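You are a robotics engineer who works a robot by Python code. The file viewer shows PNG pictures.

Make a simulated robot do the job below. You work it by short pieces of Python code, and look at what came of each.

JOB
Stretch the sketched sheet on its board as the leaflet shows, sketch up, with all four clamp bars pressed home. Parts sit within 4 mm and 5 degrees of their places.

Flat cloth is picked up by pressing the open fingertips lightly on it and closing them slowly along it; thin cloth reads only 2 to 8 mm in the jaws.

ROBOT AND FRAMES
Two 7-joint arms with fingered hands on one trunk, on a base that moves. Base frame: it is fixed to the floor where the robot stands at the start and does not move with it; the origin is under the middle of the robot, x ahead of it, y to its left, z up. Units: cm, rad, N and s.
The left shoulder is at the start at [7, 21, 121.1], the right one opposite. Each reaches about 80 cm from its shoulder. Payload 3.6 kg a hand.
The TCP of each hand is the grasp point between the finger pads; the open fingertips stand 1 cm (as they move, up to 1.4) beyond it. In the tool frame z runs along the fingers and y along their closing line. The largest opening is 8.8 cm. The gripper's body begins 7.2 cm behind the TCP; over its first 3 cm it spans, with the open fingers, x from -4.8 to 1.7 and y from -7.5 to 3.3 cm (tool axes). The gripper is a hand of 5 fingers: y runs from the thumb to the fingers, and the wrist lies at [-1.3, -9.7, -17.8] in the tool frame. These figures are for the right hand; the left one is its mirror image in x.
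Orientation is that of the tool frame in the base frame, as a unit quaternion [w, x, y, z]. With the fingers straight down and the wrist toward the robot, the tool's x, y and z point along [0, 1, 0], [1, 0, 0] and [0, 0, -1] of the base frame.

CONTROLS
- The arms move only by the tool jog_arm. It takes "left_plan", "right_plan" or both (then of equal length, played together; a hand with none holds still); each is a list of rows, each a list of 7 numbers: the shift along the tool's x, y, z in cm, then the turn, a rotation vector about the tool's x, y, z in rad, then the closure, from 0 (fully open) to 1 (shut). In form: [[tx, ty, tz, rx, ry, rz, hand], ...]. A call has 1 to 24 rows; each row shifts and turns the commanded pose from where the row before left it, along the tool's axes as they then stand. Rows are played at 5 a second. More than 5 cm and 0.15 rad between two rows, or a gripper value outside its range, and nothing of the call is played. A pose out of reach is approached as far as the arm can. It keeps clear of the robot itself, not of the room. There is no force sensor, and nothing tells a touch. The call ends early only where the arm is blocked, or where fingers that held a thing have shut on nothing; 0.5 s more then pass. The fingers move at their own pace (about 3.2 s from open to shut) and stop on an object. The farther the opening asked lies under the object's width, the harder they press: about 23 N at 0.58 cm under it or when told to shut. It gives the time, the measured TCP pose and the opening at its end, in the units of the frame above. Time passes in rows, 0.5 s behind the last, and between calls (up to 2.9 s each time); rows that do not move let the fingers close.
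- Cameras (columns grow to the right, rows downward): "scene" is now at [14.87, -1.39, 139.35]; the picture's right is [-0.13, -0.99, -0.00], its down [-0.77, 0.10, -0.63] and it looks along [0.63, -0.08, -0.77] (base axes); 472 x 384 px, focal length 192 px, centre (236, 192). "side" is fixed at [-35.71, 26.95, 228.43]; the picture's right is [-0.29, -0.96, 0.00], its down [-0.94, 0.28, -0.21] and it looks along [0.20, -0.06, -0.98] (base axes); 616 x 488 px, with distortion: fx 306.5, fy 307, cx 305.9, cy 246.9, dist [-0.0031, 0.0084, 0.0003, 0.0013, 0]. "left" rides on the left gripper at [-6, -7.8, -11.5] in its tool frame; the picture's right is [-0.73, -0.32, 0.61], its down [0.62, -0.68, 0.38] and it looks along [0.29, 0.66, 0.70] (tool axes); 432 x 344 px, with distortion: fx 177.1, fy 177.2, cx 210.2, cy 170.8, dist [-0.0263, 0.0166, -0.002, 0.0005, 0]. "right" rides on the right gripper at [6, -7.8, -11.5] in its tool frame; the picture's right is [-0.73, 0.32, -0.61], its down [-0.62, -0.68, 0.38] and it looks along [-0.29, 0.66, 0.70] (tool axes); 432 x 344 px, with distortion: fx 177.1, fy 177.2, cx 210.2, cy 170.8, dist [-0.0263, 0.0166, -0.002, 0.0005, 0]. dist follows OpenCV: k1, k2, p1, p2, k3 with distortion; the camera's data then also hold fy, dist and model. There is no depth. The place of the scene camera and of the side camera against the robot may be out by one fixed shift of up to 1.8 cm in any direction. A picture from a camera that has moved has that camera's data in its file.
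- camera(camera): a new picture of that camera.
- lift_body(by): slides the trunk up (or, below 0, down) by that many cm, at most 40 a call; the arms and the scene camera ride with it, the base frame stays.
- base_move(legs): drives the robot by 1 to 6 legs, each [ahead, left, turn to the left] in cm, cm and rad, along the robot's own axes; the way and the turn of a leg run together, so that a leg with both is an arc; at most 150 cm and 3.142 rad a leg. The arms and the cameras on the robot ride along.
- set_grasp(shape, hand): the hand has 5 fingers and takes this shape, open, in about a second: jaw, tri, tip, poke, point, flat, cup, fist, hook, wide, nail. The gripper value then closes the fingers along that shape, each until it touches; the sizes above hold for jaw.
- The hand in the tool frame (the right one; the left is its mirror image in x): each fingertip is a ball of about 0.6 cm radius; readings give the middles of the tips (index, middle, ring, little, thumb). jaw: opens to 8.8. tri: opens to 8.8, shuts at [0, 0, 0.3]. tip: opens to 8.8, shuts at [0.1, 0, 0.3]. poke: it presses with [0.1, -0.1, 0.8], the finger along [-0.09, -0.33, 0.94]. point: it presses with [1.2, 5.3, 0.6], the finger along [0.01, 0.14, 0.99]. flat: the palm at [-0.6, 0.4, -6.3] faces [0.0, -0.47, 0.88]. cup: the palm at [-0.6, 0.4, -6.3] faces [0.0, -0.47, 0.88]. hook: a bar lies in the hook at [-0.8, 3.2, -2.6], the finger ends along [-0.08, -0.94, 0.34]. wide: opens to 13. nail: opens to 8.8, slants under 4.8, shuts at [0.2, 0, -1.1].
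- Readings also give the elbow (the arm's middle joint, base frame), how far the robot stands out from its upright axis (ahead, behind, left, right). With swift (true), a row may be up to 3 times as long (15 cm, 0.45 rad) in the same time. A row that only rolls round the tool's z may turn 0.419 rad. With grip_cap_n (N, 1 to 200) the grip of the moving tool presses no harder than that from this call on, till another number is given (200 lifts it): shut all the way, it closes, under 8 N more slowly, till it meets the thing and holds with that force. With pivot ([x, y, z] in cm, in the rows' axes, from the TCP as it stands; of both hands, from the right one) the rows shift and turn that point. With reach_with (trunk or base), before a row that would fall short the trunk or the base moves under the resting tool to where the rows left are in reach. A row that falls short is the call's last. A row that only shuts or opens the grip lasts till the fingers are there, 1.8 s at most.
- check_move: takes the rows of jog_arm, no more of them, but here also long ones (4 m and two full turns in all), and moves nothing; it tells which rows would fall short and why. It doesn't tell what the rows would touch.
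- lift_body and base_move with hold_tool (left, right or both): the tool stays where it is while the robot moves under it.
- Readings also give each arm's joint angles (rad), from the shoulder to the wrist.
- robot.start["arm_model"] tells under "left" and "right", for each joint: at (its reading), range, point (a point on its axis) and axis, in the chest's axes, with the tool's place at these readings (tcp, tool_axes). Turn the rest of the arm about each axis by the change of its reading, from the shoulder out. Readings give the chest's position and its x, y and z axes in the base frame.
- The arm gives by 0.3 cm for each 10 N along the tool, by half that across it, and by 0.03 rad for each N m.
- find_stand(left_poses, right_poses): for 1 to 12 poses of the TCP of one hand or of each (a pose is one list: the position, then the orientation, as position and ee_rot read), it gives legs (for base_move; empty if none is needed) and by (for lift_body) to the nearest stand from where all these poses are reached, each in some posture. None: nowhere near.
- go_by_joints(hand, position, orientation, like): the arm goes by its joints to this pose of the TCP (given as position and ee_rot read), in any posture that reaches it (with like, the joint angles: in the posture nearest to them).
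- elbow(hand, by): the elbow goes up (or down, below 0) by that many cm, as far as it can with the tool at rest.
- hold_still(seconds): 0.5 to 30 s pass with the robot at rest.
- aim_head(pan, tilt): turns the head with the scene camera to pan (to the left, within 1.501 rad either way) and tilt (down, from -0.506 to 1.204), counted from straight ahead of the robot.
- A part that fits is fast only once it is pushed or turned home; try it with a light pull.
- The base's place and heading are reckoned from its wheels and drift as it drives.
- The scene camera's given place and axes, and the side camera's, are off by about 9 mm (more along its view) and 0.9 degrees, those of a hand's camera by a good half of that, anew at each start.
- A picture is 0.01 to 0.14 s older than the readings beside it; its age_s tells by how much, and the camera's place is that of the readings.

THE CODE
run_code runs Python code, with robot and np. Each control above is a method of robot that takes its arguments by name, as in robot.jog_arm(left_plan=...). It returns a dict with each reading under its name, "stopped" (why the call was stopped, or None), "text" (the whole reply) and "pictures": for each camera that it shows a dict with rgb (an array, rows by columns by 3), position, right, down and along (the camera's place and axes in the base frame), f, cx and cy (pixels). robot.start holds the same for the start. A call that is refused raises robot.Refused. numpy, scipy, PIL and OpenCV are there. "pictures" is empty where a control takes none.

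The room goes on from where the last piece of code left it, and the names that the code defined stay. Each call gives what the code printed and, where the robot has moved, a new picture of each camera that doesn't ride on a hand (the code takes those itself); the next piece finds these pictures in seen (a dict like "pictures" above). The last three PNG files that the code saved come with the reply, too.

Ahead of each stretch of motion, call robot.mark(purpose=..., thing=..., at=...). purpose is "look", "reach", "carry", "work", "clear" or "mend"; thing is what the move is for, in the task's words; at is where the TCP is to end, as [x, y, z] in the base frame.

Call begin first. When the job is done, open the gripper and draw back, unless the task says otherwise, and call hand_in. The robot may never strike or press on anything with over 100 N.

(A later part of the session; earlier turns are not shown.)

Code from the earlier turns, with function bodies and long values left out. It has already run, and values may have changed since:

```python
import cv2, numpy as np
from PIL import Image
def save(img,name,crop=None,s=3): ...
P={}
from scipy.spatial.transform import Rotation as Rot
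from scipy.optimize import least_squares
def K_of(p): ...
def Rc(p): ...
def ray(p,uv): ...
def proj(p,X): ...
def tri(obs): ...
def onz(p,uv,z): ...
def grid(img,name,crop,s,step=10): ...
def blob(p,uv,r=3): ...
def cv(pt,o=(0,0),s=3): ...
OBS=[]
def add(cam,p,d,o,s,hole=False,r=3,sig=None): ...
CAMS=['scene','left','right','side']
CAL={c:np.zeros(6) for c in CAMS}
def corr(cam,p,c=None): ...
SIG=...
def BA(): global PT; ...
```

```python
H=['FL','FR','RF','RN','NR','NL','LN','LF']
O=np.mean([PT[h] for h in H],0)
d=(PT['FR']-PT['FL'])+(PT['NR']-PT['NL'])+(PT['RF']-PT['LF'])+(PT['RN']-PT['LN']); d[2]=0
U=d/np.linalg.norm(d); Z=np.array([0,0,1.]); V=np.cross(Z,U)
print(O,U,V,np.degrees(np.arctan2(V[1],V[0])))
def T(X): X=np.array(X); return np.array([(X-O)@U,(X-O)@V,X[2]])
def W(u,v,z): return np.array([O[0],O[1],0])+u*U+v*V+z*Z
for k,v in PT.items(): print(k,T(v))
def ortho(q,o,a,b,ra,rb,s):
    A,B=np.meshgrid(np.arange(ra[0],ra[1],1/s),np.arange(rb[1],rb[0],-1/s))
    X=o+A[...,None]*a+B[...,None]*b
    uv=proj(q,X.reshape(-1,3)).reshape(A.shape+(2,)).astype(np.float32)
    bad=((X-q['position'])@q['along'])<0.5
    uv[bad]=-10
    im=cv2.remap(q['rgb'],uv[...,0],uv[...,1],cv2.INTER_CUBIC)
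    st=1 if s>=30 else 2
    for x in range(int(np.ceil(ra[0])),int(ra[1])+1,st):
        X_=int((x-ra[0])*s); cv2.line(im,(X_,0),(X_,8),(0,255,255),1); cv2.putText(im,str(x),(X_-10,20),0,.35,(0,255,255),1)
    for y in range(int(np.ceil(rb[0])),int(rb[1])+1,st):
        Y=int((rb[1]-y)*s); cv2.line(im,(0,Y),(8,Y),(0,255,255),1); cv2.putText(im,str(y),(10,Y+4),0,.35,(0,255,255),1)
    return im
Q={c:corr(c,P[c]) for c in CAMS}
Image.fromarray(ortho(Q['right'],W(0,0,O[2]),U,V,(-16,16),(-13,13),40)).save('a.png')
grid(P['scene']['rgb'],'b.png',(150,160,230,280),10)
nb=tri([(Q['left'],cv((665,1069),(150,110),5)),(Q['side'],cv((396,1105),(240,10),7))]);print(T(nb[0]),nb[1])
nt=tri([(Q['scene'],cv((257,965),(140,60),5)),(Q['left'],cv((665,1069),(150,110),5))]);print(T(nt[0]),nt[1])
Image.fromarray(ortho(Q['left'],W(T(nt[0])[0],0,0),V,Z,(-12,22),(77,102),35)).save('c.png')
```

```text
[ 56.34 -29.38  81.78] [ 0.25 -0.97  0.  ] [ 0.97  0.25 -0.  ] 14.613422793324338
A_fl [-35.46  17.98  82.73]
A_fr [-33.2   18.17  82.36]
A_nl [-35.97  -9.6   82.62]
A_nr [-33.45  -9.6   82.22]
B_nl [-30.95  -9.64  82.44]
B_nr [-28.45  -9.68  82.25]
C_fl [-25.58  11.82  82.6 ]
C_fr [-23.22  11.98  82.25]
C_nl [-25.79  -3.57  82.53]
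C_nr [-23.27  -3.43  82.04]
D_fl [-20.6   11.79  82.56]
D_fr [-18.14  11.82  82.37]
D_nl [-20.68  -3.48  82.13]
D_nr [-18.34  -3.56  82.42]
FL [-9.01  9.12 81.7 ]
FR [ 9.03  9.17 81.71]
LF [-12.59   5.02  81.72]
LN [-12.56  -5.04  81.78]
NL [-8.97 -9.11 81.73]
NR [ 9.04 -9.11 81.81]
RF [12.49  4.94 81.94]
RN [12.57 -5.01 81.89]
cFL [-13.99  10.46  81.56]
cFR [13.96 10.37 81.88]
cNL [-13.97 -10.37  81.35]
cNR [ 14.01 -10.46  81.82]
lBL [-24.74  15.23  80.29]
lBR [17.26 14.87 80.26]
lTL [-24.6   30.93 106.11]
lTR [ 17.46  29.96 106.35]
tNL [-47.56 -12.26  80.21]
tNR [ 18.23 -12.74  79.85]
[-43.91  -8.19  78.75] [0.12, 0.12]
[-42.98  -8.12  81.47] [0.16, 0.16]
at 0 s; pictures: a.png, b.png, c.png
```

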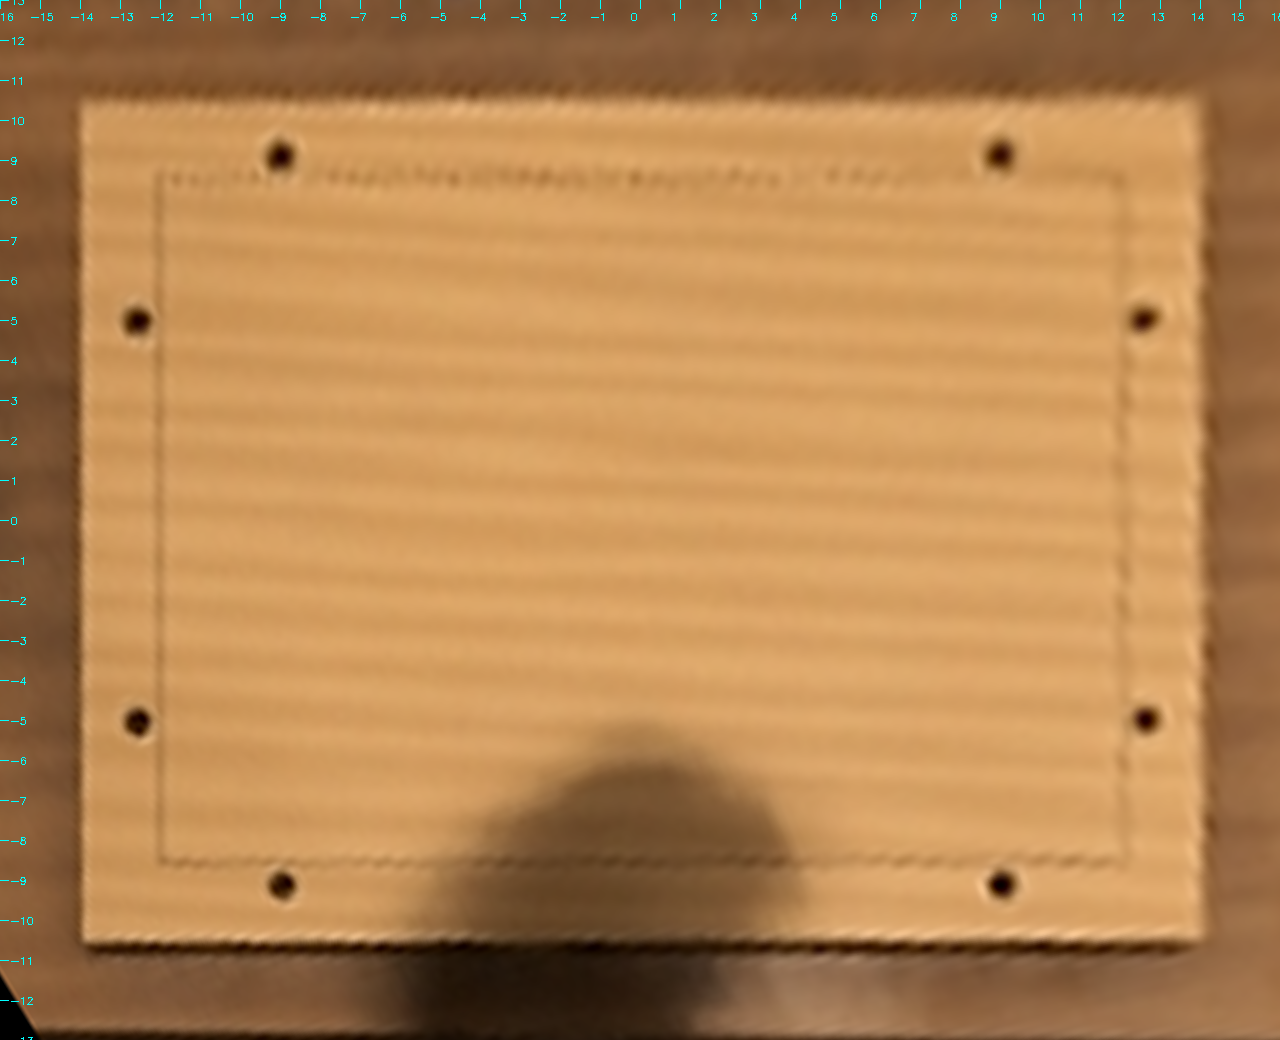

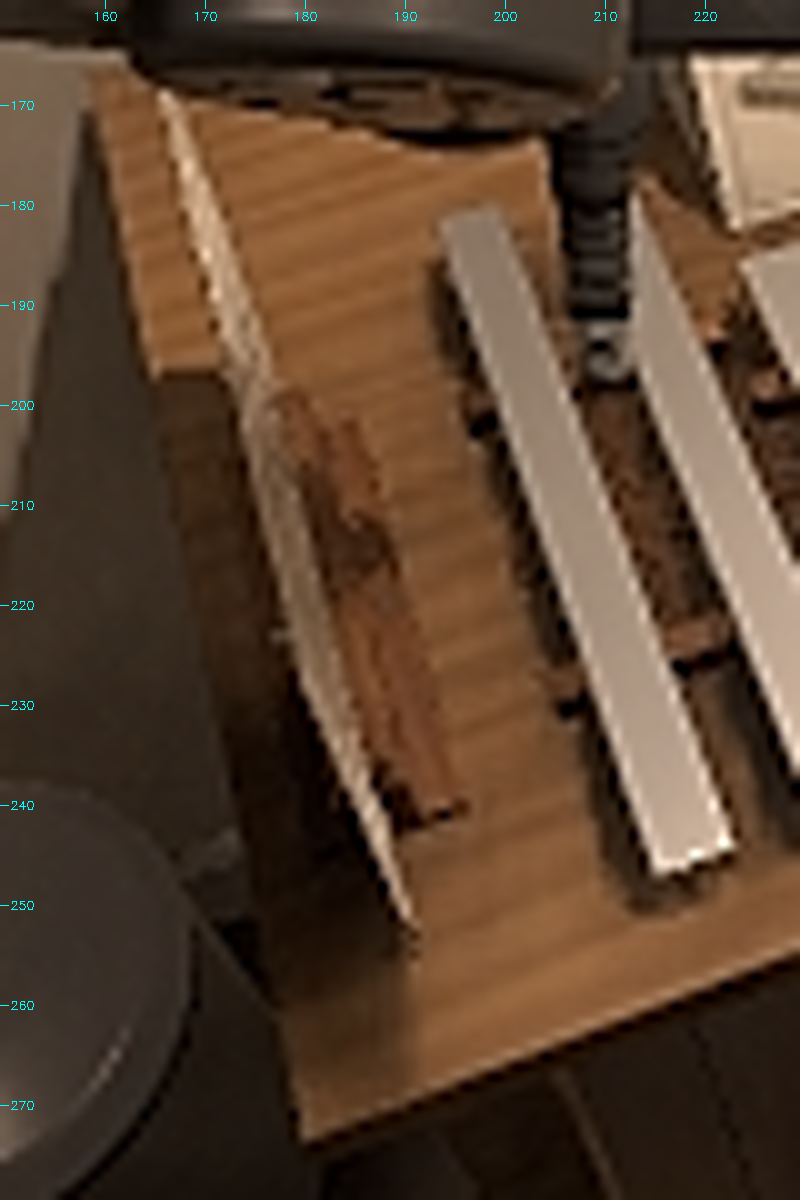

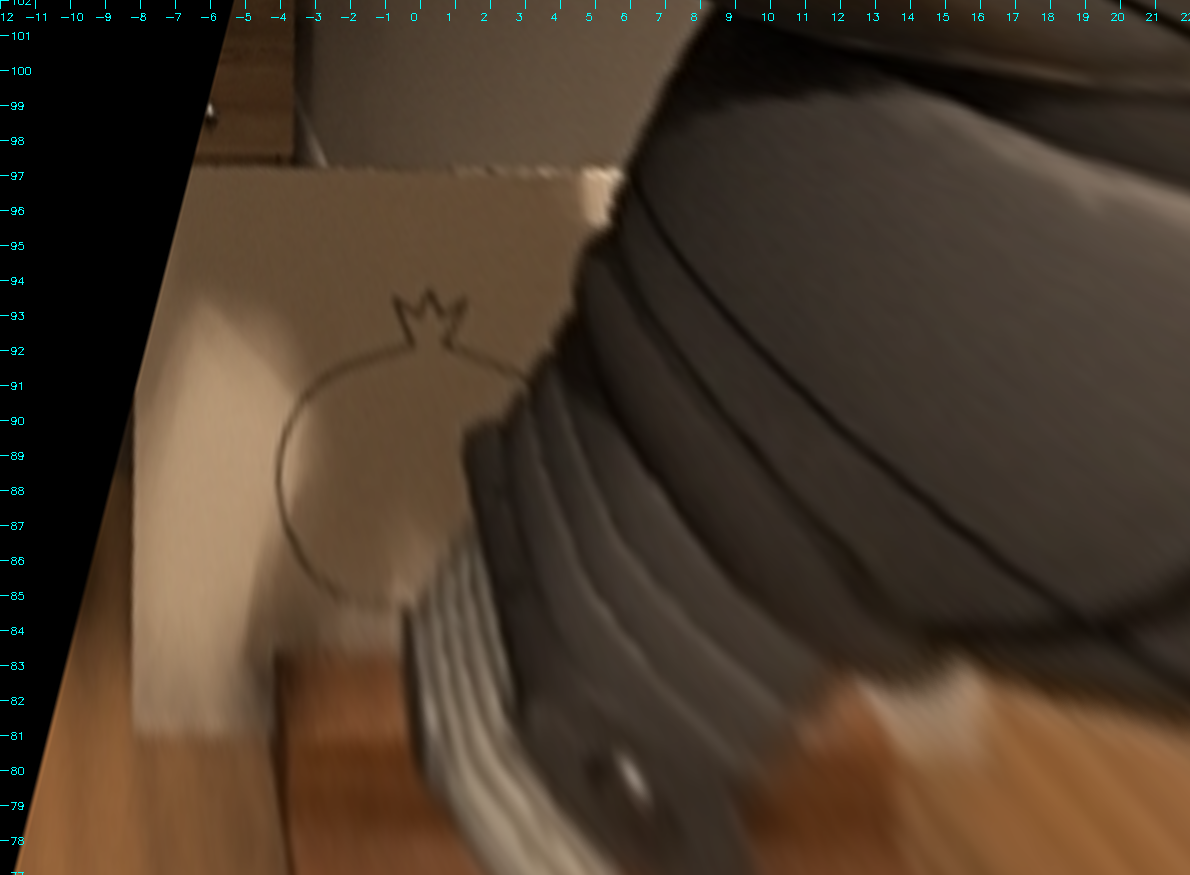

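```python
AM=robot.start['arm_model']; ST=robot.start
def q2R(q): return Rot.from_quat([q[1],q[2],q[3],q[0]]).as_matrix()
def R2q(R): q=Rot.from_matrix(R).as_quat(); return [float(q[3]),float(q[0]),float(q[1]),float(q[2])]
def rot(a,deg): a=np.array(a,float); return Rot.from_rotvec(a/np.linalg.norm(a)*np.radians(deg)).as_matrix()
def frame(y,z): y=np.array(y,float);z=np.array(z,float); return np.array([np.cross(y,z),y,z]).T
def fk(h,q,st=None,dz=0):
    st=st or ST; m=AM[h]; C=np.array(st['chest axes']).T; c=np.array(st['chest position'])+dz*Z
    R=C.copy(); t=c.copy(); pts=[];axs=[]
    for i in range(7):
        p=np.array(m['point'][i]);a=np.array(m['axis'][i]);a/=np.linalg.norm(a)
        pts.append(R@p+t);axs.append(R@a)
        Ri=cv2.Rodrigues(a*(q[i]-m['at'][i]))[0]
        t=t+R@(p-Ri@p);R=R@Ri
    return R@np.array(m['tcp'])+t,R@np.array(m['tool_axes']).T,np.array(pts),np.array(axs)
def ik(h,p,R,q0,st=None,dz=0,w=0.02):
    lo,hi=np.array(AM[h]['range']).T
    q0=np.clip(q0,lo+1e-4,hi-1e-4)
    def f(q):
        a,B,_,_=fk(h,q,st,dz); return np.r_[a-p,20*cv2.Rodrigues(B@R.T)[0].ravel(),w*(q-q0)]
    def J(q):
        a,B,P_,A_=fk(h,q,st,dz); return np.r_[np.cross(A_,a-P_).T,20*A_.T,w*np.eye(7)]
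    s=least_squares(f,q0,J,bounds=(lo,hi),max_nfev=60); return s.x,np.linalg.norm(s.fun[:6])
for h in ['left','right']: print(fk(h,ST[h+'_joint angles'])[0],ST[h+'_position'])
Rpick=frame(-U,V); ppick=W(-43.3,-7,88.8)
Rpl=lambda d: rot(V,d)@frame(-Z,U)
poses={'pick':(ppick,Rpick),'lift':(ppick+6*Z,Rpick),'pl10':(W(-11,0,88),Rpl(10)),'pl30':(W(-11,0,84),Rpl(30)),'pl55':(W(-13,0,83),Rpl(55)),
 'A':(W(-34.5,4.2,82.5),Rpl(90)),'D':(W(-19.4,4.2,82.5),Rpl(90)),'far':(W(0,9.1,83),frame(V,-Z)),'near':(W(0,-9.1,83),frame(V,-Z)),'rs':(W(12.6,0,83),Rpl(90))}
rng=np.random.default_rng(0)
def sols(h,p,R,n=14,dz=0):
    lo,hi=np.array(AM[h]['range']).T; out=[]
    for i in range(n):
        q,e=ik(h,p,R,rng.uniform(lo,hi),dz=dz)
        if e<.05: out.append(q)
    return sorted(out,key=lambda q:(q[5]>0,q[1]))
for k,(p,R) in poses.items():
    print(k)
    for q in sols('right',p,R): print('   ',q,fk('right',q)[2][3])
print(robot.find_stand(right_poses=[list(map(float,p))+R2q(R) for p,R in poses.values()])['text'])
print(robot.find_stand(left_poses=[list(map(float,p))+R2q(R) for p,R in list(poses.values())[:5]])['text'])
```

```text
[ 47.11   2.81 102.75] [47.32, 2.49, 102.51]
[ 44.45 -36.41 113.65] [44.66, -36.58, 113.42]
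pick
    [-0.3   0.03 -0.64  1.89  1.21 -0.29 -2.92] [  0.24 -20.31  91.12]
    [-0.25  0.09 -0.7   1.89  1.15 -0.22 -2.8 ] [  1.58 -22.03  90.86]
    [ 0.34  0.43 -1.39  1.89 -1.24 -0.48  0.09] [ 17.19 -31.32  93.96]
    [ 1.28  0.05 -2.49  1.9   2.27  1.41 -2.44] [ 35.81 -20.74 110.15]
    [-0.27  0.07 -0.68  1.89 -1.96  0.24  0.29] [  1.1  -21.45  90.93]
lift
    [-0.4  -0.13 -0.55  2.09  0.86 -0.53 -2.69] [ -2.33 -15.57  92.32]
    [-0.24  0.08 -0.72  2.09  0.56 -0.35 -2.2 ] [  1.85 -21.63  90.8 ]
    [-0.15  0.17 -0.81  2.09  0.27 -0.3  -1.82] [  4.38 -24.24  90.64]
    [ 1.27  0.23 -2.27  2.09 -0.85 -1.27  0.48] [ 35.53 -25.75 110.46]
    [ 0.02  0.31 -0.98  2.09 -0.35 -0.3  -1.06] [  9.16 -27.92  91.21]
    [ 0.11  0.36 -1.07  2.09 -0.56 -0.35 -0.77] [ 11.52 -29.29  91.83]
    [-0.38 -0.11 -0.57  2.09 -2.29  0.52  0.48] [ -2.06 -16.06  92.14]
    [-0.16  0.17 -0.81  2.09 -2.86  0.3   1.31] [  4.29 -24.15  90.64]
pl10
    [ 1.61  0.05 -2.41  1.27  1.43 -1.41 -0.53] [ 37.83 -20.63 120.15]
    [ 1.61  0.05 -2.41  1.27  1.43 -1.41 -0.53] [ 37.83 -20.63 120.15]
    [ 1.61  0.05 -2.41  1.27 -1.71  1.41  2.61] [ 37.83 -20.62 120.17]
    [ 1.61  0.05 -2.41  1.27 -1.71  1.41  2.61] [ 37.83 -20.62 120.17]
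pl30
    [ 1.63  0.18 -2.41  1.31  1.58 -1.1  -0.66] [ 37.65 -24.49 120.81]
    [ 1.37  0.35 -1.92  1.31  1.19 -1.41 -0.72] [ 35.97 -28.93 114.16]
    [ 1.7   0.09 -2.57  1.31 -1.41  0.98  2.47] [ 37.79 -22.17 122.64]
    [ 1.37  0.35 -1.92  1.31 -1.95  1.41  2.42] [ 35.98 -28.93 114.18]
pl55
    [ 1.71  0.28 -2.49  1.34 -1.08  0.76  2.09] [ 37.02 -27.85 122.98]
    [ 1.43  0.48 -1.96  1.34 -1.56  1.09  2.19] [ 35.11 -32.71 116.22]
    [ 1.08  0.51 -1.36  1.34 -1.95  1.41  2.13] [ 32.14 -33.39 108.29]
    [ 1.14  0.51 -1.47  1.34 -1.88  1.36  2.15] [ 32.7  -33.59 109.66]
A
    [ 0.94  0.12 -1.1   0.99  1.45 -1.23 -1.2 ] [ 32.64 -22.04 104.07]
    [ 1.05  0.16 -1.33  0.99  1.66 -1.11 -1.2 ] [ 34.   -23.03 106.39]
    [ 1.06  0.16 -1.36  0.99 -1.45  1.1   1.94] [ 34.14 -23.1  106.66]
    [ 1.26  0.16 -1.76  0.99 -1.04  0.9   1.86] [ 36.09 -23.15 111.15]
D
    [ 1.56 -0.3   2.57  0.91 -1.76 -1.27 -2.43] [ 36.77 -13.45 118.39]
    [ 1.23  0.4  -1.67  0.92  2.16 -1.1  -1.57] [ 34.64 -30.3  111.11]
    [ 1.17  0.4  -1.52  0.92  2.02 -1.15 -1.54] [ 34.11 -30.33 109.8 ]
    [ 1.21  0.4  -1.61  0.92  2.1  -1.12 -1.56] [ 34.42 -30.34 110.58]
    [ 1.56 -0.31  2.55  0.92  1.39  1.28  0.71] [ 36.73 -13.31 118.31]
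    [ 0.92  0.31 -0.9   0.92 -1.66  1.41  1.65] [ 31.87 -28.29 104.45]
    [ 1.27  0.4  -1.76  0.92 -0.89  1.07  1.54] [ 34.98 -30.18 111.99]
    [ 1.27  0.4  -1.75  0.92 -0.91  1.07  1.55] [ 34.93 -30.21 111.88]
    [ 1.14  0.4  -1.46  0.92 -1.18  1.18  1.62] [ 33.88 -30.3  109.24]
    [ 1.18  0.4  -1.56  0.92 -1.09  1.14  1.6 ] [ 34.24 -30.35 110.13]
far
    [ 0.66  0.38 -0.3   1.1   0.61 -1.05 -0.21] [ 26.85 -31.59 100.08]
    [ 0.71  0.49 -0.52  1.1   0.74 -0.97 -0.09] [ 27.04 -34.1  101.73]
    [ 0.71  0.49 -0.53  1.1   0.75 -0.97 -0.09] [ 27.06 -34.21 101.82]
    [ 0.8   0.59 -0.78  1.1   0.88 -0.87  0.03] [ 27.58 -36.4  104.13]
    [ 1.51  0.63 -2.24  1.1   1.61 -0.29  0.37] [ 33.05 -37.13 117.65]
    [ 1.36 -0.32  1.92  1.1   2.3   0.91  1.67] [ 36.08 -13.82 113.8 ]
    [ 1.63 -0.11  2.57  1.1   1.93  0.6   1.4 ] [ 37.78 -19.16 120.45]
    [ 1.63 -0.11  2.57  1.1   1.93  0.6   1.4 ] [ 37.78 -19.16 120.45]
    [ 0.94  0.67 -1.1   1.1  -2.11  0.75 -3.  ] [ 28.48 -38.1  107.12]
    [ 1.37  0.69 -1.94  1.1  -1.72  0.42 -2.79] [ 31.69 -38.43 114.99]
near
    [ 1.49 -0.4   2.17  1.87 -0.62 -1.27 -2.12] [ 35.98 -11.24 117.18]
    [ 0.06  0.2   0.31  1.87  0.49 -1.41 -0.46] [ 11.71 -28.    91.52]
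    [ 0.07  0.95 -0.33  1.87  0.78 -0.92  0.23] [ 11.12 -45.48 102.89]
    [ 1.19  1.26 -1.81  1.87  0.69 -0.52  0.87] [ 17.91 -49.4  116.12]
    [ 1.78 -0.11  2.57  1.87  2.38  1.    0.66] [ 37.53 -19.16 125.15]
    [ 1.78 -0.11  2.57  1.87  2.38  1.    0.66] [ 37.53 -19.16 125.15]
    [-0.    0.55  0.05  1.87 -2.48  1.21  3.  ] [  9.83 -37.18  95.08]
    [ 1.58  1.2  -2.29  1.87 -2.59  0.43 -2.  ] [ 20.33 -48.75 119.41]
rs
legs: [[7.5, -7.5, 0.0], [0.0, 0.0, 0.262]]
by: 0.0
legs: [[7.5, -15.0, 0.0]]
by: 0.0
at 0 s; pictures: scene, side
```

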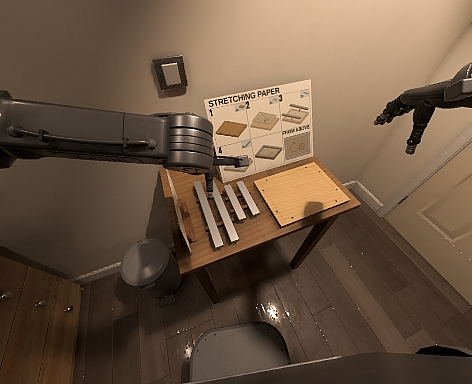

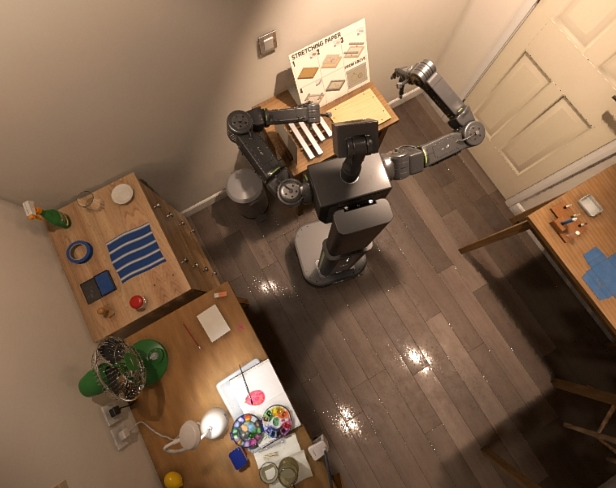

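```python
HD=np.arctan2(V[1],V[0])
def stand(u,v,hd=HD):
    R=rot(Z,np.degrees(hd)); return {'chest axes':R.T.tolist(),'chest position':(W(u,v,121.15)+R@[.35,-.3,0]).tolist()}
S1=stand(-15,-46)
def sols(h,p,R,n=14,dz=0,st=None):
    lo,hi=np.array(AM[h]['range']).T; out=[]
    for i in range(n):
        q,e=ik(h,p,R,rng.uniform(lo,hi),st=st,dz=dz)
        if e<.05: out.append(q)
    return sorted(out,key=lambda q:(q[5]>0,q[1]))
poses['pre']=(ppick-5*V,Rpick)
poses['A2']=(W(-34.5,4.2,82.5),frame(U,-Z))
poses['ls2']=(W(-12.6,0,82.5),frame(U,-Z))
for k in ['pre','pick','pl10','pl30','pl55','A','A2','far','ls2']:
    p,R=poses[k];print(k)
    for q in sols('left',p,R,st=S1):
        if q[1]>0.05 or k=='far': print('   ',q,T(fk('left',q,S1)[2][3]))
print('RIGHT')
for k in ['A','D','far','near','rs']:
    p,R=poses[k];print(k)
    for q in sols('right',p,R,st=S1):
        if q[1]>0.05 or k=='A': print('   ',q,T(fk('right',q,S1)[2][3]))
print('base front',[T(onz(Q['scene'],(240,323),z)) for z in (15,25,35)])
print('legs',T(onz(Q['scene'],(293,268),0)),T(onz(Q['scene'],(216,303),0)),'corner',T(onz(Q['side'],(420,88),0)))
```

```text
pre
    [-0.73  0.11 -0.14  2.1  -1.78 -0.85 -2.86] [-38.72 -57.17  96.47]
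    [-0.71  0.23 -0.22  2.1  -1.7  -0.97 -2.89] [-42.11 -56.32  96.48]
    [-0.58  0.56 -0.5   2.1  -1.49 -1.34 -2.9 ] [-50.9  -51.3   97.25]
    [-0.53  0.62 -0.57  2.1  -1.46 -1.41 -2.89] [-52.3  -49.96  97.52]
    [-0.53  0.62 -0.57  2.1  -1.46 -1.41 -2.89] [-52.3  -49.96  97.52]
    [-0.53  0.62 -0.57  2.1  -1.46 -1.41 -2.89] [-52.3  -49.96  97.52]
    [-0.53  0.62 -0.57  2.1  -1.46 -1.41 -2.89] [-52.3  -49.96  97.52]
    [-0.58  0.55 -0.49  2.1   1.64  1.34  0.25] [-50.74 -51.44  97.23]
pick
    [-0.35  0.63 -0.62  2.03 -1.34 -1.41 -2.94] [-52.46 -45.5   96.02]
    [-0.35  0.63 -0.62  2.03 -1.34 -1.41 -2.94] [-52.46 -45.5   96.02]
    [-0.54  0.27 -0.26  2.03  1.58  1.    0.15] [-43.2  -51.65  94.05]
    [-0.46  0.46 -0.43  2.03  1.69  1.22  0.16] [-48.39 -48.96  94.83]
    [-0.35  0.63 -0.61  2.03  1.8   1.41  0.2 ] [-52.45 -45.51  96.02]
pl10
    [ 0.68  0.53 -1.04  1.7   1.32 -1.05  2.39] [-49.06 -20.29 100.46]
    [ 1.46  0.53 -2.1   1.7   2.02 -0.35  2.29] [-49.13 -11.5  116.57]
    [ 0.94  0.61 -1.4   1.7   1.5  -0.81  2.44] [-51.01 -16.91 105.81]
    [ 1.17  0.61 -1.7   1.7   1.66 -0.61  2.44] [-51.09 -14.41 110.37]
    [ 1.06  0.62 -1.56  1.7   1.58 -0.7   2.45] [-51.21 -15.56 108.21]
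    [ 1.73  0.29 -2.54  1.7   0.48  0.21 -2.18] [-43.07  -9.08 123.68]
    [ 0.75  0.56 -1.14  1.7  -1.77  0.98 -0.73] [-49.83 -19.3  101.94]
    [ 0.83  0.58 -1.25  1.7  -1.72  0.91 -0.71] [-50.45 -18.29 103.53]
    [ 0.98  0.61 -1.45  1.7  -1.62  0.77 -0.69] [-51.11 -16.47 106.57]
pl30
    [ 0.64  0.35 -0.97  1.65  0.95 -1.41  2.52] [-44.06 -19.75  98.47]
    [ 0.64  0.35 -0.97  1.65  0.95 -1.41  2.52] [-44.06 -19.75  98.47]
    [ 0.64  0.35 -0.97  1.65  0.95 -1.41  2.52] [-44.06 -19.75  98.47]
    [ 0.64  0.35 -0.97  1.65  0.95 -1.41  2.52] [-44.06 -19.75  98.47]
    [ 0.64  0.35 -0.97  1.65  0.95 -1.41  2.52] [-44.06 -19.75  98.47]
    [ 1.51  0.35 -2.16  1.65  1.62 -0.59  2.8 ] [-44.19  -9.44 117.92]
    [ 1.54  0.34 -2.19  1.65 -1.5   0.56 -0.34] [-43.78  -9.27 118.55]
    [ 0.65  0.35 -0.98  1.65 -2.19  1.41 -0.62] [-44.07 -19.74  98.48]
    [ 0.71  0.39 -1.06  1.65 -2.13  1.35 -0.58] [-45.   -18.71  99.77]
    [ 1.35  0.43 -1.92  1.65 -1.68  0.77 -0.35] [-46.21 -10.86 113.79]
    [ 1.32  0.44 -1.89  1.65 -1.7   0.8  -0.36] [-46.42 -11.1  113.17]
pl55
    [ 1.43  0.24 -1.97  1.56  1.42 -1.17  2.96] [-40.53  -8.97 115.71]
    [ 1.34  0.27 -1.86  1.56  1.34 -1.26  2.94] [-41.29  -9.56 113.6 ]
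    [ 1.7   0.06 -2.36  1.56 -1.39  0.83 -0.19] [-35.55  -8.18 123.04]
    [ 1.19  0.3  -1.66  1.56 -1.95  1.41 -0.25] [-42.06 -11.01 109.68]
A
    [ 1.71  0.17 -2.57  1.48  1.61 -1.24  2.83] [-39.37  -8.38 123.  ]
    [ 1.6   0.3  -2.35  1.48  1.43 -1.41  2.82] [-42.82  -8.94 120.05]
    [ 1.6   0.3  -2.35  1.48  1.43 -1.41  2.82] [-42.82  -8.94 120.05]
    [ 1.6   0.3  -2.35  1.48  1.43 -1.41  2.82] [-42.82  -8.94 120.05]
A2
    [ 1.37  0.81 -1.96  1.38  2.3  -0.78 -1.45] [-56.18 -16.45 115.53]
    [ 0.57  0.61 -0.59  1.38 -1.75  1.41  1.89] [-52.15 -22.7  100.64]
    [ 0.61  0.66 -0.68  1.38 -1.69  1.36  1.89] [-53.09 -22.38 101.69]
    [ 0.69  0.71 -0.82  1.38 -1.59  1.27  1.9 ] [-54.34 -21.81 103.4 ]
    [ 1.12  0.84 -1.55  1.38 -1.15  0.93  1.82] [-56.78 -18.56 111.29]
far
    [ 1.51 -0.38 -2.37  0.98  1.19 -0.86  1.77] [-22.71 -11.3  117.56]
    [ 0.68 -0.35 -0.84  0.98 -0.22 -1.27  0.94] [-23.36 -19.77 100.52]
    [ 0.79 -0.27 -1.06  0.98 -0.   -1.29  1.08] [-25.2  -17.39 101.88]
    [ 0.81 -0.26 -1.09  0.98  0.03 -1.29  1.1 ] [-25.41 -17.07 102.13]
    [ 1.3  -0.24 -1.95  0.98  0.81 -1.08  1.6 ] [-25.99 -11.1  112.38]
    [ 1.03 -0.2  -1.48  0.98  0.39 -1.24  1.34] [-26.95 -13.53 106.17]
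    [ 1.06 -0.2  -1.53  0.98  0.43 -1.22  1.37] [-27.   -13.15 106.8 ]
    [ 1.13 -0.2  -1.66  0.98 -2.59  1.19 -1.7 ] [-26.96 -12.32 108.44]
    [ 1.1  -0.2  -1.61  0.98 -2.64  1.2  -1.72] [-27.   -12.61 107.82]
ls2
    [ 0.76  0.37 -1.09  1.52  1.23 -1.11 -0.71] [-44.66 -17.59 100.73]
    [ 0.9   0.43 -1.3   1.52  1.35 -0.97 -0.67] [-45.96 -15.6  103.73]
    [ 1.01  0.45 -1.46  1.52  1.45 -0.86 -0.64] [-46.44 -14.19 106.13]
    [ 1.1   0.45 -1.59  1.52  1.53 -0.78 -0.63] [-46.54 -13.15 108.08]
    [ 0.94  0.43 -1.35  1.52 -1.76  0.93  2.48] [-46.16 -15.14 104.49]
    [ 1.01  0.44 -1.46  1.52 -1.7   0.87  2.5 ] [-46.44 -14.23 106.06]
RIGHT
A
    [ 0.87 -0.31 -0.88  0.71  0.99 -1.09 -0.92] [ -5.19 -15.88 104.23]
    [ 0.96 -0.25 -1.15  0.71  1.25 -0.99 -0.86] [ -3.98 -14.38 105.62]
    [ 1.02 -0.23 -1.29  0.71  1.39 -0.93 -0.84] [ -3.56 -13.63 106.57]
    [ 1.07 -0.22 -1.42  0.71  1.53 -0.88 -0.83] [ -3.32 -13.02 107.52]
    [ 0.78 -0.4  -0.57  0.72 -2.45  1.18  2.13] [ -7.13 -17.66 103.34]
    [ 1.2  -0.22 -1.75  0.71 -1.24  0.74  2.28] [ -3.35 -11.79 110.18]
    [ 1.14 -0.22 -1.6   0.71 -1.42  0.8   2.3 ] [ -3.21 -12.28 108.95]
D
    [ 0.67  0.1  -0.75  1.27  1.02 -1.31 -0.92] [  7.4  -18.2   98.45]
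    [ 1.49  0.19 -2.19  1.27  2.41 -0.46 -1.08] [  9.65  -8.59 117.12]
    [ 0.78  0.2  -0.98  1.27  1.2  -1.17 -0.85] [  9.97 -16.18 100.78]
    [ 0.8   0.21 -1.01  1.27  1.22 -1.15 -0.84] [ 10.22 -15.94 101.1 ]
    [ 1.26  0.29 -1.78  1.27  1.85 -0.68 -0.82] [ 12.26 -10.38 111.35]
    [ 1.06  0.3  -1.46  1.27  1.56 -0.88 -0.78] [ 12.5  -12.43 106.81]
far
    [ 0.65  0.6  -0.97  1.71  0.35 -1.21  0.93] [ 21.67 -21.55 101.02]
    [ 0.69  0.63 -1.03  1.71  0.37 -1.2   0.97] [ 22.14 -21.05 101.84]
    [ 0.73  0.64 -1.09  1.71  0.39 -1.18  1.01] [ 22.58 -20.53 102.72]
    [ 1.22  0.7  -1.76  1.71  0.54 -0.99  1.42] [ 23.82 -15.36 112.12]
    [ 1.53  0.59 -2.21  1.71 -2.55  0.84 -1.42] [ 21.36 -12.24 118.58]
    [ 1.48  0.62 -2.13  1.71 -2.55  0.87 -1.48] [ 22.   -12.76 117.45]
near
    [-0.29  0.18 -0.28  2.32 -0.13 -1.39  0.33] [ 10.83 -44.76  91.31]
    [ 1.46  0.75 -2.34  2.32  0.21 -1.29  2.06] [ 25.65 -15.49 116.61]
    [ 0.33  0.87 -1.08  2.32  0.08 -1.41  1.25] [ 28.08 -30.49 101.23]
    [ 0.34  0.87 -1.08  2.32  0.08 -1.41  1.25] [ 28.09 -30.46 101.25]
rs
    [ 0.43  0.82 -0.5   1.49  1.53 -1.41 -1.35] [ 27.77 -27.43 102.47]
    [ 0.71  1.01 -1.01  1.49  1.82 -1.15 -1.38] [ 30.84 -25.68 108.32]
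    [ 1.14  1.07 -1.63  1.49  2.11 -0.94 -1.48] [ 31.64 -23.2  113.84]
    [ 0.43  0.82 -0.5   1.49 -1.61  1.41  1.79] [ 27.79 -27.44 102.48]
    [ 0.56  0.94 -0.75  1.49 -1.45  1.27  1.78] [ 29.77 -26.61 105.66]
    [ 0.94  1.06 -1.35  1.49 -1.17  1.03  1.71] [ 31.54 -24.36 111.48]
    [ 1.22  1.06 -1.74  1.49 -0.97  0.9   1.63] [ 31.58 -22.69 114.8 ]
base front [array([-34.02, -25.75,  15.  ]), array([-34.37, -26.31,  25.  ]), array([-34.71, -26.86,  35.  ])]
legs [12.77 -9.65  0.  ] [-43.42  -9.7    0.  ] corner [102.19  35.68   0.  ]
at 0 s; pictures: none, as the robot has not moved
```

```python
def ikm(h,p,R,q0,st=None,dz=0):
    lo,hi=np.array(AM[h]['range']).T
    for m in [.5,.4,.3,.2,.1,0.0]:
        l=lo+m;hh=hi-m; l[3]=.3+m; l[6]=lo[6];hh[6]=hi[6]
        q0=np.clip(q0,l+1e-3,hh-1e-3)
        def f(q):
            a,B,_,_=fk(h,q,st,dz); return np.r_[a-p,20*cv2.Rodrigues(B@R.T)[0].ravel(),.02*(q-q0)]
        def J(q):
            a,B,P_,A_=fk(h,q,st,dz); return np.r_[np.cross(A_,a-P_).T,20*A_.T,.02*np.eye(7)]
        s=least_squares(f,q0,J,bounds=(l,hh),max_nfev=30)
        if np.linalg.norm(s.fun[:6])<.05: return m
    return -1
tests=[('left','pre',[-.5,.27,-.26,2,1.58,1,.15]),('left','pl30',[1.2,.4,-1.7,1.6,-1.7,.8,-.4]),('left','pl55',[1.4,.3,-1.9,1.6,-1.7,1.1,-.2]),('left','A2',[1.1,.8,-1.5,1.4,-1.1,.9,1.8]),('left','far',[1,0,-1.5,1,.4,-1.2,1.3]),('left','near',[1,0,-1.5,1,.4,-1.2,1.3]),
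('right','A',[1,-.2,-1.3,.7,1.4,-.9,-.8]),('right','far',[.7,.6,-1,1.7,.4,-1.2,1]),('right','near',[.7,.6,-1,2,.2,-1.2,1]),('right','rs',[1,1,-1.5,1.5,2,-1,-1.4])]
print([t[0][0]+t[1] for t in tests])
for u in (-24,-20,-15,-10):
  for v in (-45,-49):
    for hd in (HD,0):
      for dz in (0,):
        print(u,v,round(hd,2),dz,[ikm(h,*poses[k],np.array(q,float),stand(u,v,hd),dz) for h,k,q in tests])
```

```text
['lpre', 'lpl30', 'lpl55', 'lA2', 'lfar', 'lnear', 'rA', 'rfar', 'rnear', 'rrs']
-24 -45 0.26 0 [0.4, 0.5, 0.3, 0.5, -1, -1, 0.5, 0.5, 0.1, 0.4]
-24 -45 0 0 [0.3, 0.5, 0.4, 0.5, 0.2, 0.0, 0.1, 0.5, 0.3, 0.3]
-24 -49 0.26 0 [0.4, 0.5, 0.2, 0.5, -1, -1, 0.4, 0.5, 0.2, 0.3]
-24 -49 0 0 [0.3, 0.5, 0.4, 0.5, 0.1, 0.1, -1, 0.5, 0.4, 0.2]
-20 -45 0.26 0 [0.4, 0.5, 0.4, 0.5, 0.0, -1, 0.4, 0.5, 0.1, 0.5]
-20 -45 0 0 [0.2, 0.5, 0.3, 0.5, 0.3, 0.1, -1, 0.5, 0.3, 0.4]
-20 -49 0.26 0 [0.4, 0.5, 0.3, 0.5, -1, 0.0, 0.2, 0.5, 0.2, 0.4]
-20 -49 0 0 [0.3, 0.5, 0.4, 0.5, 0.3, 0.1, -1, 0.5, 0.3, 0.3]
-15 -45 0.26 0 [0.4, 0.5, 0.4, 0.5, 0.2, 0.0, 0.2, 0.5, 0.1, 0.5]
-15 -45 0 0 [0.2, 0.5, 0.3, 0.5, 0.3, 0.1, -1, 0.5, 0.2, 0.5]
-15 -49 0.26 0 [0.4, 0.5, 0.4, 0.5, 0.1, 0.1, -1, 0.5, 0.2, 0.5]
-15 -49 0 0 [0.3, 0.5, 0.3, 0.5, 0.4, 0.1, -1, 0.5, 0.3, 0.4]
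-10 -45 0.26 0 [0.3, 0.5, 0.3, 0.5, 0.3, 0.1, -1, 0.4, 0.0, 0.5]
-10 -45 0 0 [0.2, 0.5, 0.3, 0.5, 0.3, 0.1, -1, 0.5, 0.2, 0.5]
-10 -49 0.26 0 [0.4, 0.5, 0.4, 0.5, 0.3, 0.1, -1, 0.5, 0.1, 0.5]
-10 -49 0 0 [0.3, 0.5, 0.3, 0.5, 0.3, 0.1, -1, 0.5, 0.2, 0.4]
at 0 s; pictures: none, as the robot has not moved
```

```python
robot.mark(purpose='reach',thing='sketched sheet',at=[float(x) for x in ppick])
r=robot.base_move(legs=[[1.3,-20.9,0.253]]);print(r['text'])
r=robot.aim_head(pan=-0.15,tilt=1.0);ST=r;print(r['text'])
def snap(cs=('scene','left','right')):
    return {c:robot.camera(camera=c)['pictures'][c] for c in cs}
P0=P;P1=P=snap(CAMS)
save(P['scene']['rgb'],'a.png',(110,70,360,280),5)
save(P['left']['rgb'],'b.png')
save(P['right']['rgb'],'c.png')
```

```text
time_s: 2.6
left_position: [48.84, -5.26, 102.63]
left_ee_rot: [-0.001, 0.608, 0.794, 0.0]
left_gripper_width: 8.76
left_shape: jaw
left_fingertips: [[-0.46, 4.83, 0.25], [0.92, 4.96, 0.3], [2.32, 5.08, 0.0], [3.59, 4.81, -1.58], [-0.02, -4.96, 0.17]]
left_joint angles: [1.782, 0.475, -1.81, 2.098, 1.011, -1.414, 1.717]
left_elbow: [29.23, 20.66, 126.77]
right_position: [56.53, -43.69, 113.34]
right_ee_rot: [-0.001, 0.608, 0.794, 0.001]
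right_gripper_width: 8.76
right_shape: jaw
right_fingertips: [[0.5, 4.9, 0.21], [-0.95, 4.99, 0.31], [-2.29, 5.02, -0.03], [-3.6, 4.77, -1.6], [-0.01, -5.02, 0.15]]
right_joint angles: [0.737, 1.489, -0.34, 2.138, -1.773, 1.405, -2.539]
right_elbow: [28.11, -66.91, 120.19]
trunk travel left (down, up): [-74.7, 19.3]
robot x, y, heading: [3.86, -20.16, 0.265]
stands out: [53.7, 26.7, 38.8, 58.4]
chest position: [4.05, -20.02, 121.07]
chest axes: [[0.9655, 0.2602, -0.0024], [-0.2602, 0.9655, 0.001], [0.0026, -0.0004, 1.0]]
head pan, tilt: [-0.127, 0.881]
time_s: 3.7
left_position: [48.84, -5.27, 102.63]
left_ee_rot: [-0.001, 0.608, 0.794, 0.0]
left_gripper_width: 8.76
left_shape: jaw
left_fingertips: [[-0.46, 4.83, 0.25], [0.92, 4.96, 0.3], [2.32, 5.08, 0.0], [3.59, 4.81, -1.58], [-0.02, -4.96, 0.17]]
left_joint angles: [1.782, 0.475, -1.81, 2.1, 1.011, -1.414, 1.717]
left_elbow: [29.23, 20.66, 126.77]
right_position: [56.52, -43.7, 113.33]
right_ee_rot: [-0.001, 0.608, 0.794, 0.001]
right_gripper_width: 8.76
right_shape: jaw
right_fingertips: [[0.5, 4.9, 0.21], [-0.95, 4.99, 0.31], [-2.29, 5.02, -0.03], [-3.6, 4.77, -1.6], [-0.01, -5.02, 0.15]]
right_joint angles: [0.738, 1.489, -0.34, 2.138, -1.773, 1.407, -2.539]
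right_elbow: [28.11, -66.91, 120.19]
trunk travel left (down, up): [-74.7, 19.3]
robot x, y, heading: [3.86, -20.16, 0.265]
stands out: [53.7, 26.7, 38.8, 58.5]
chest position: [4.05, -20.04, 121.07]
chest axes: [[0.9655, 0.2602, -0.0024], [-0.2602, 0.9655, 0.0012], [0.0026, -0.0005, 1.0]]
head pan, tilt: [-0.15, 0.998]
at 4 s; pictures: scene, side, a.png, b.png, c.png
```

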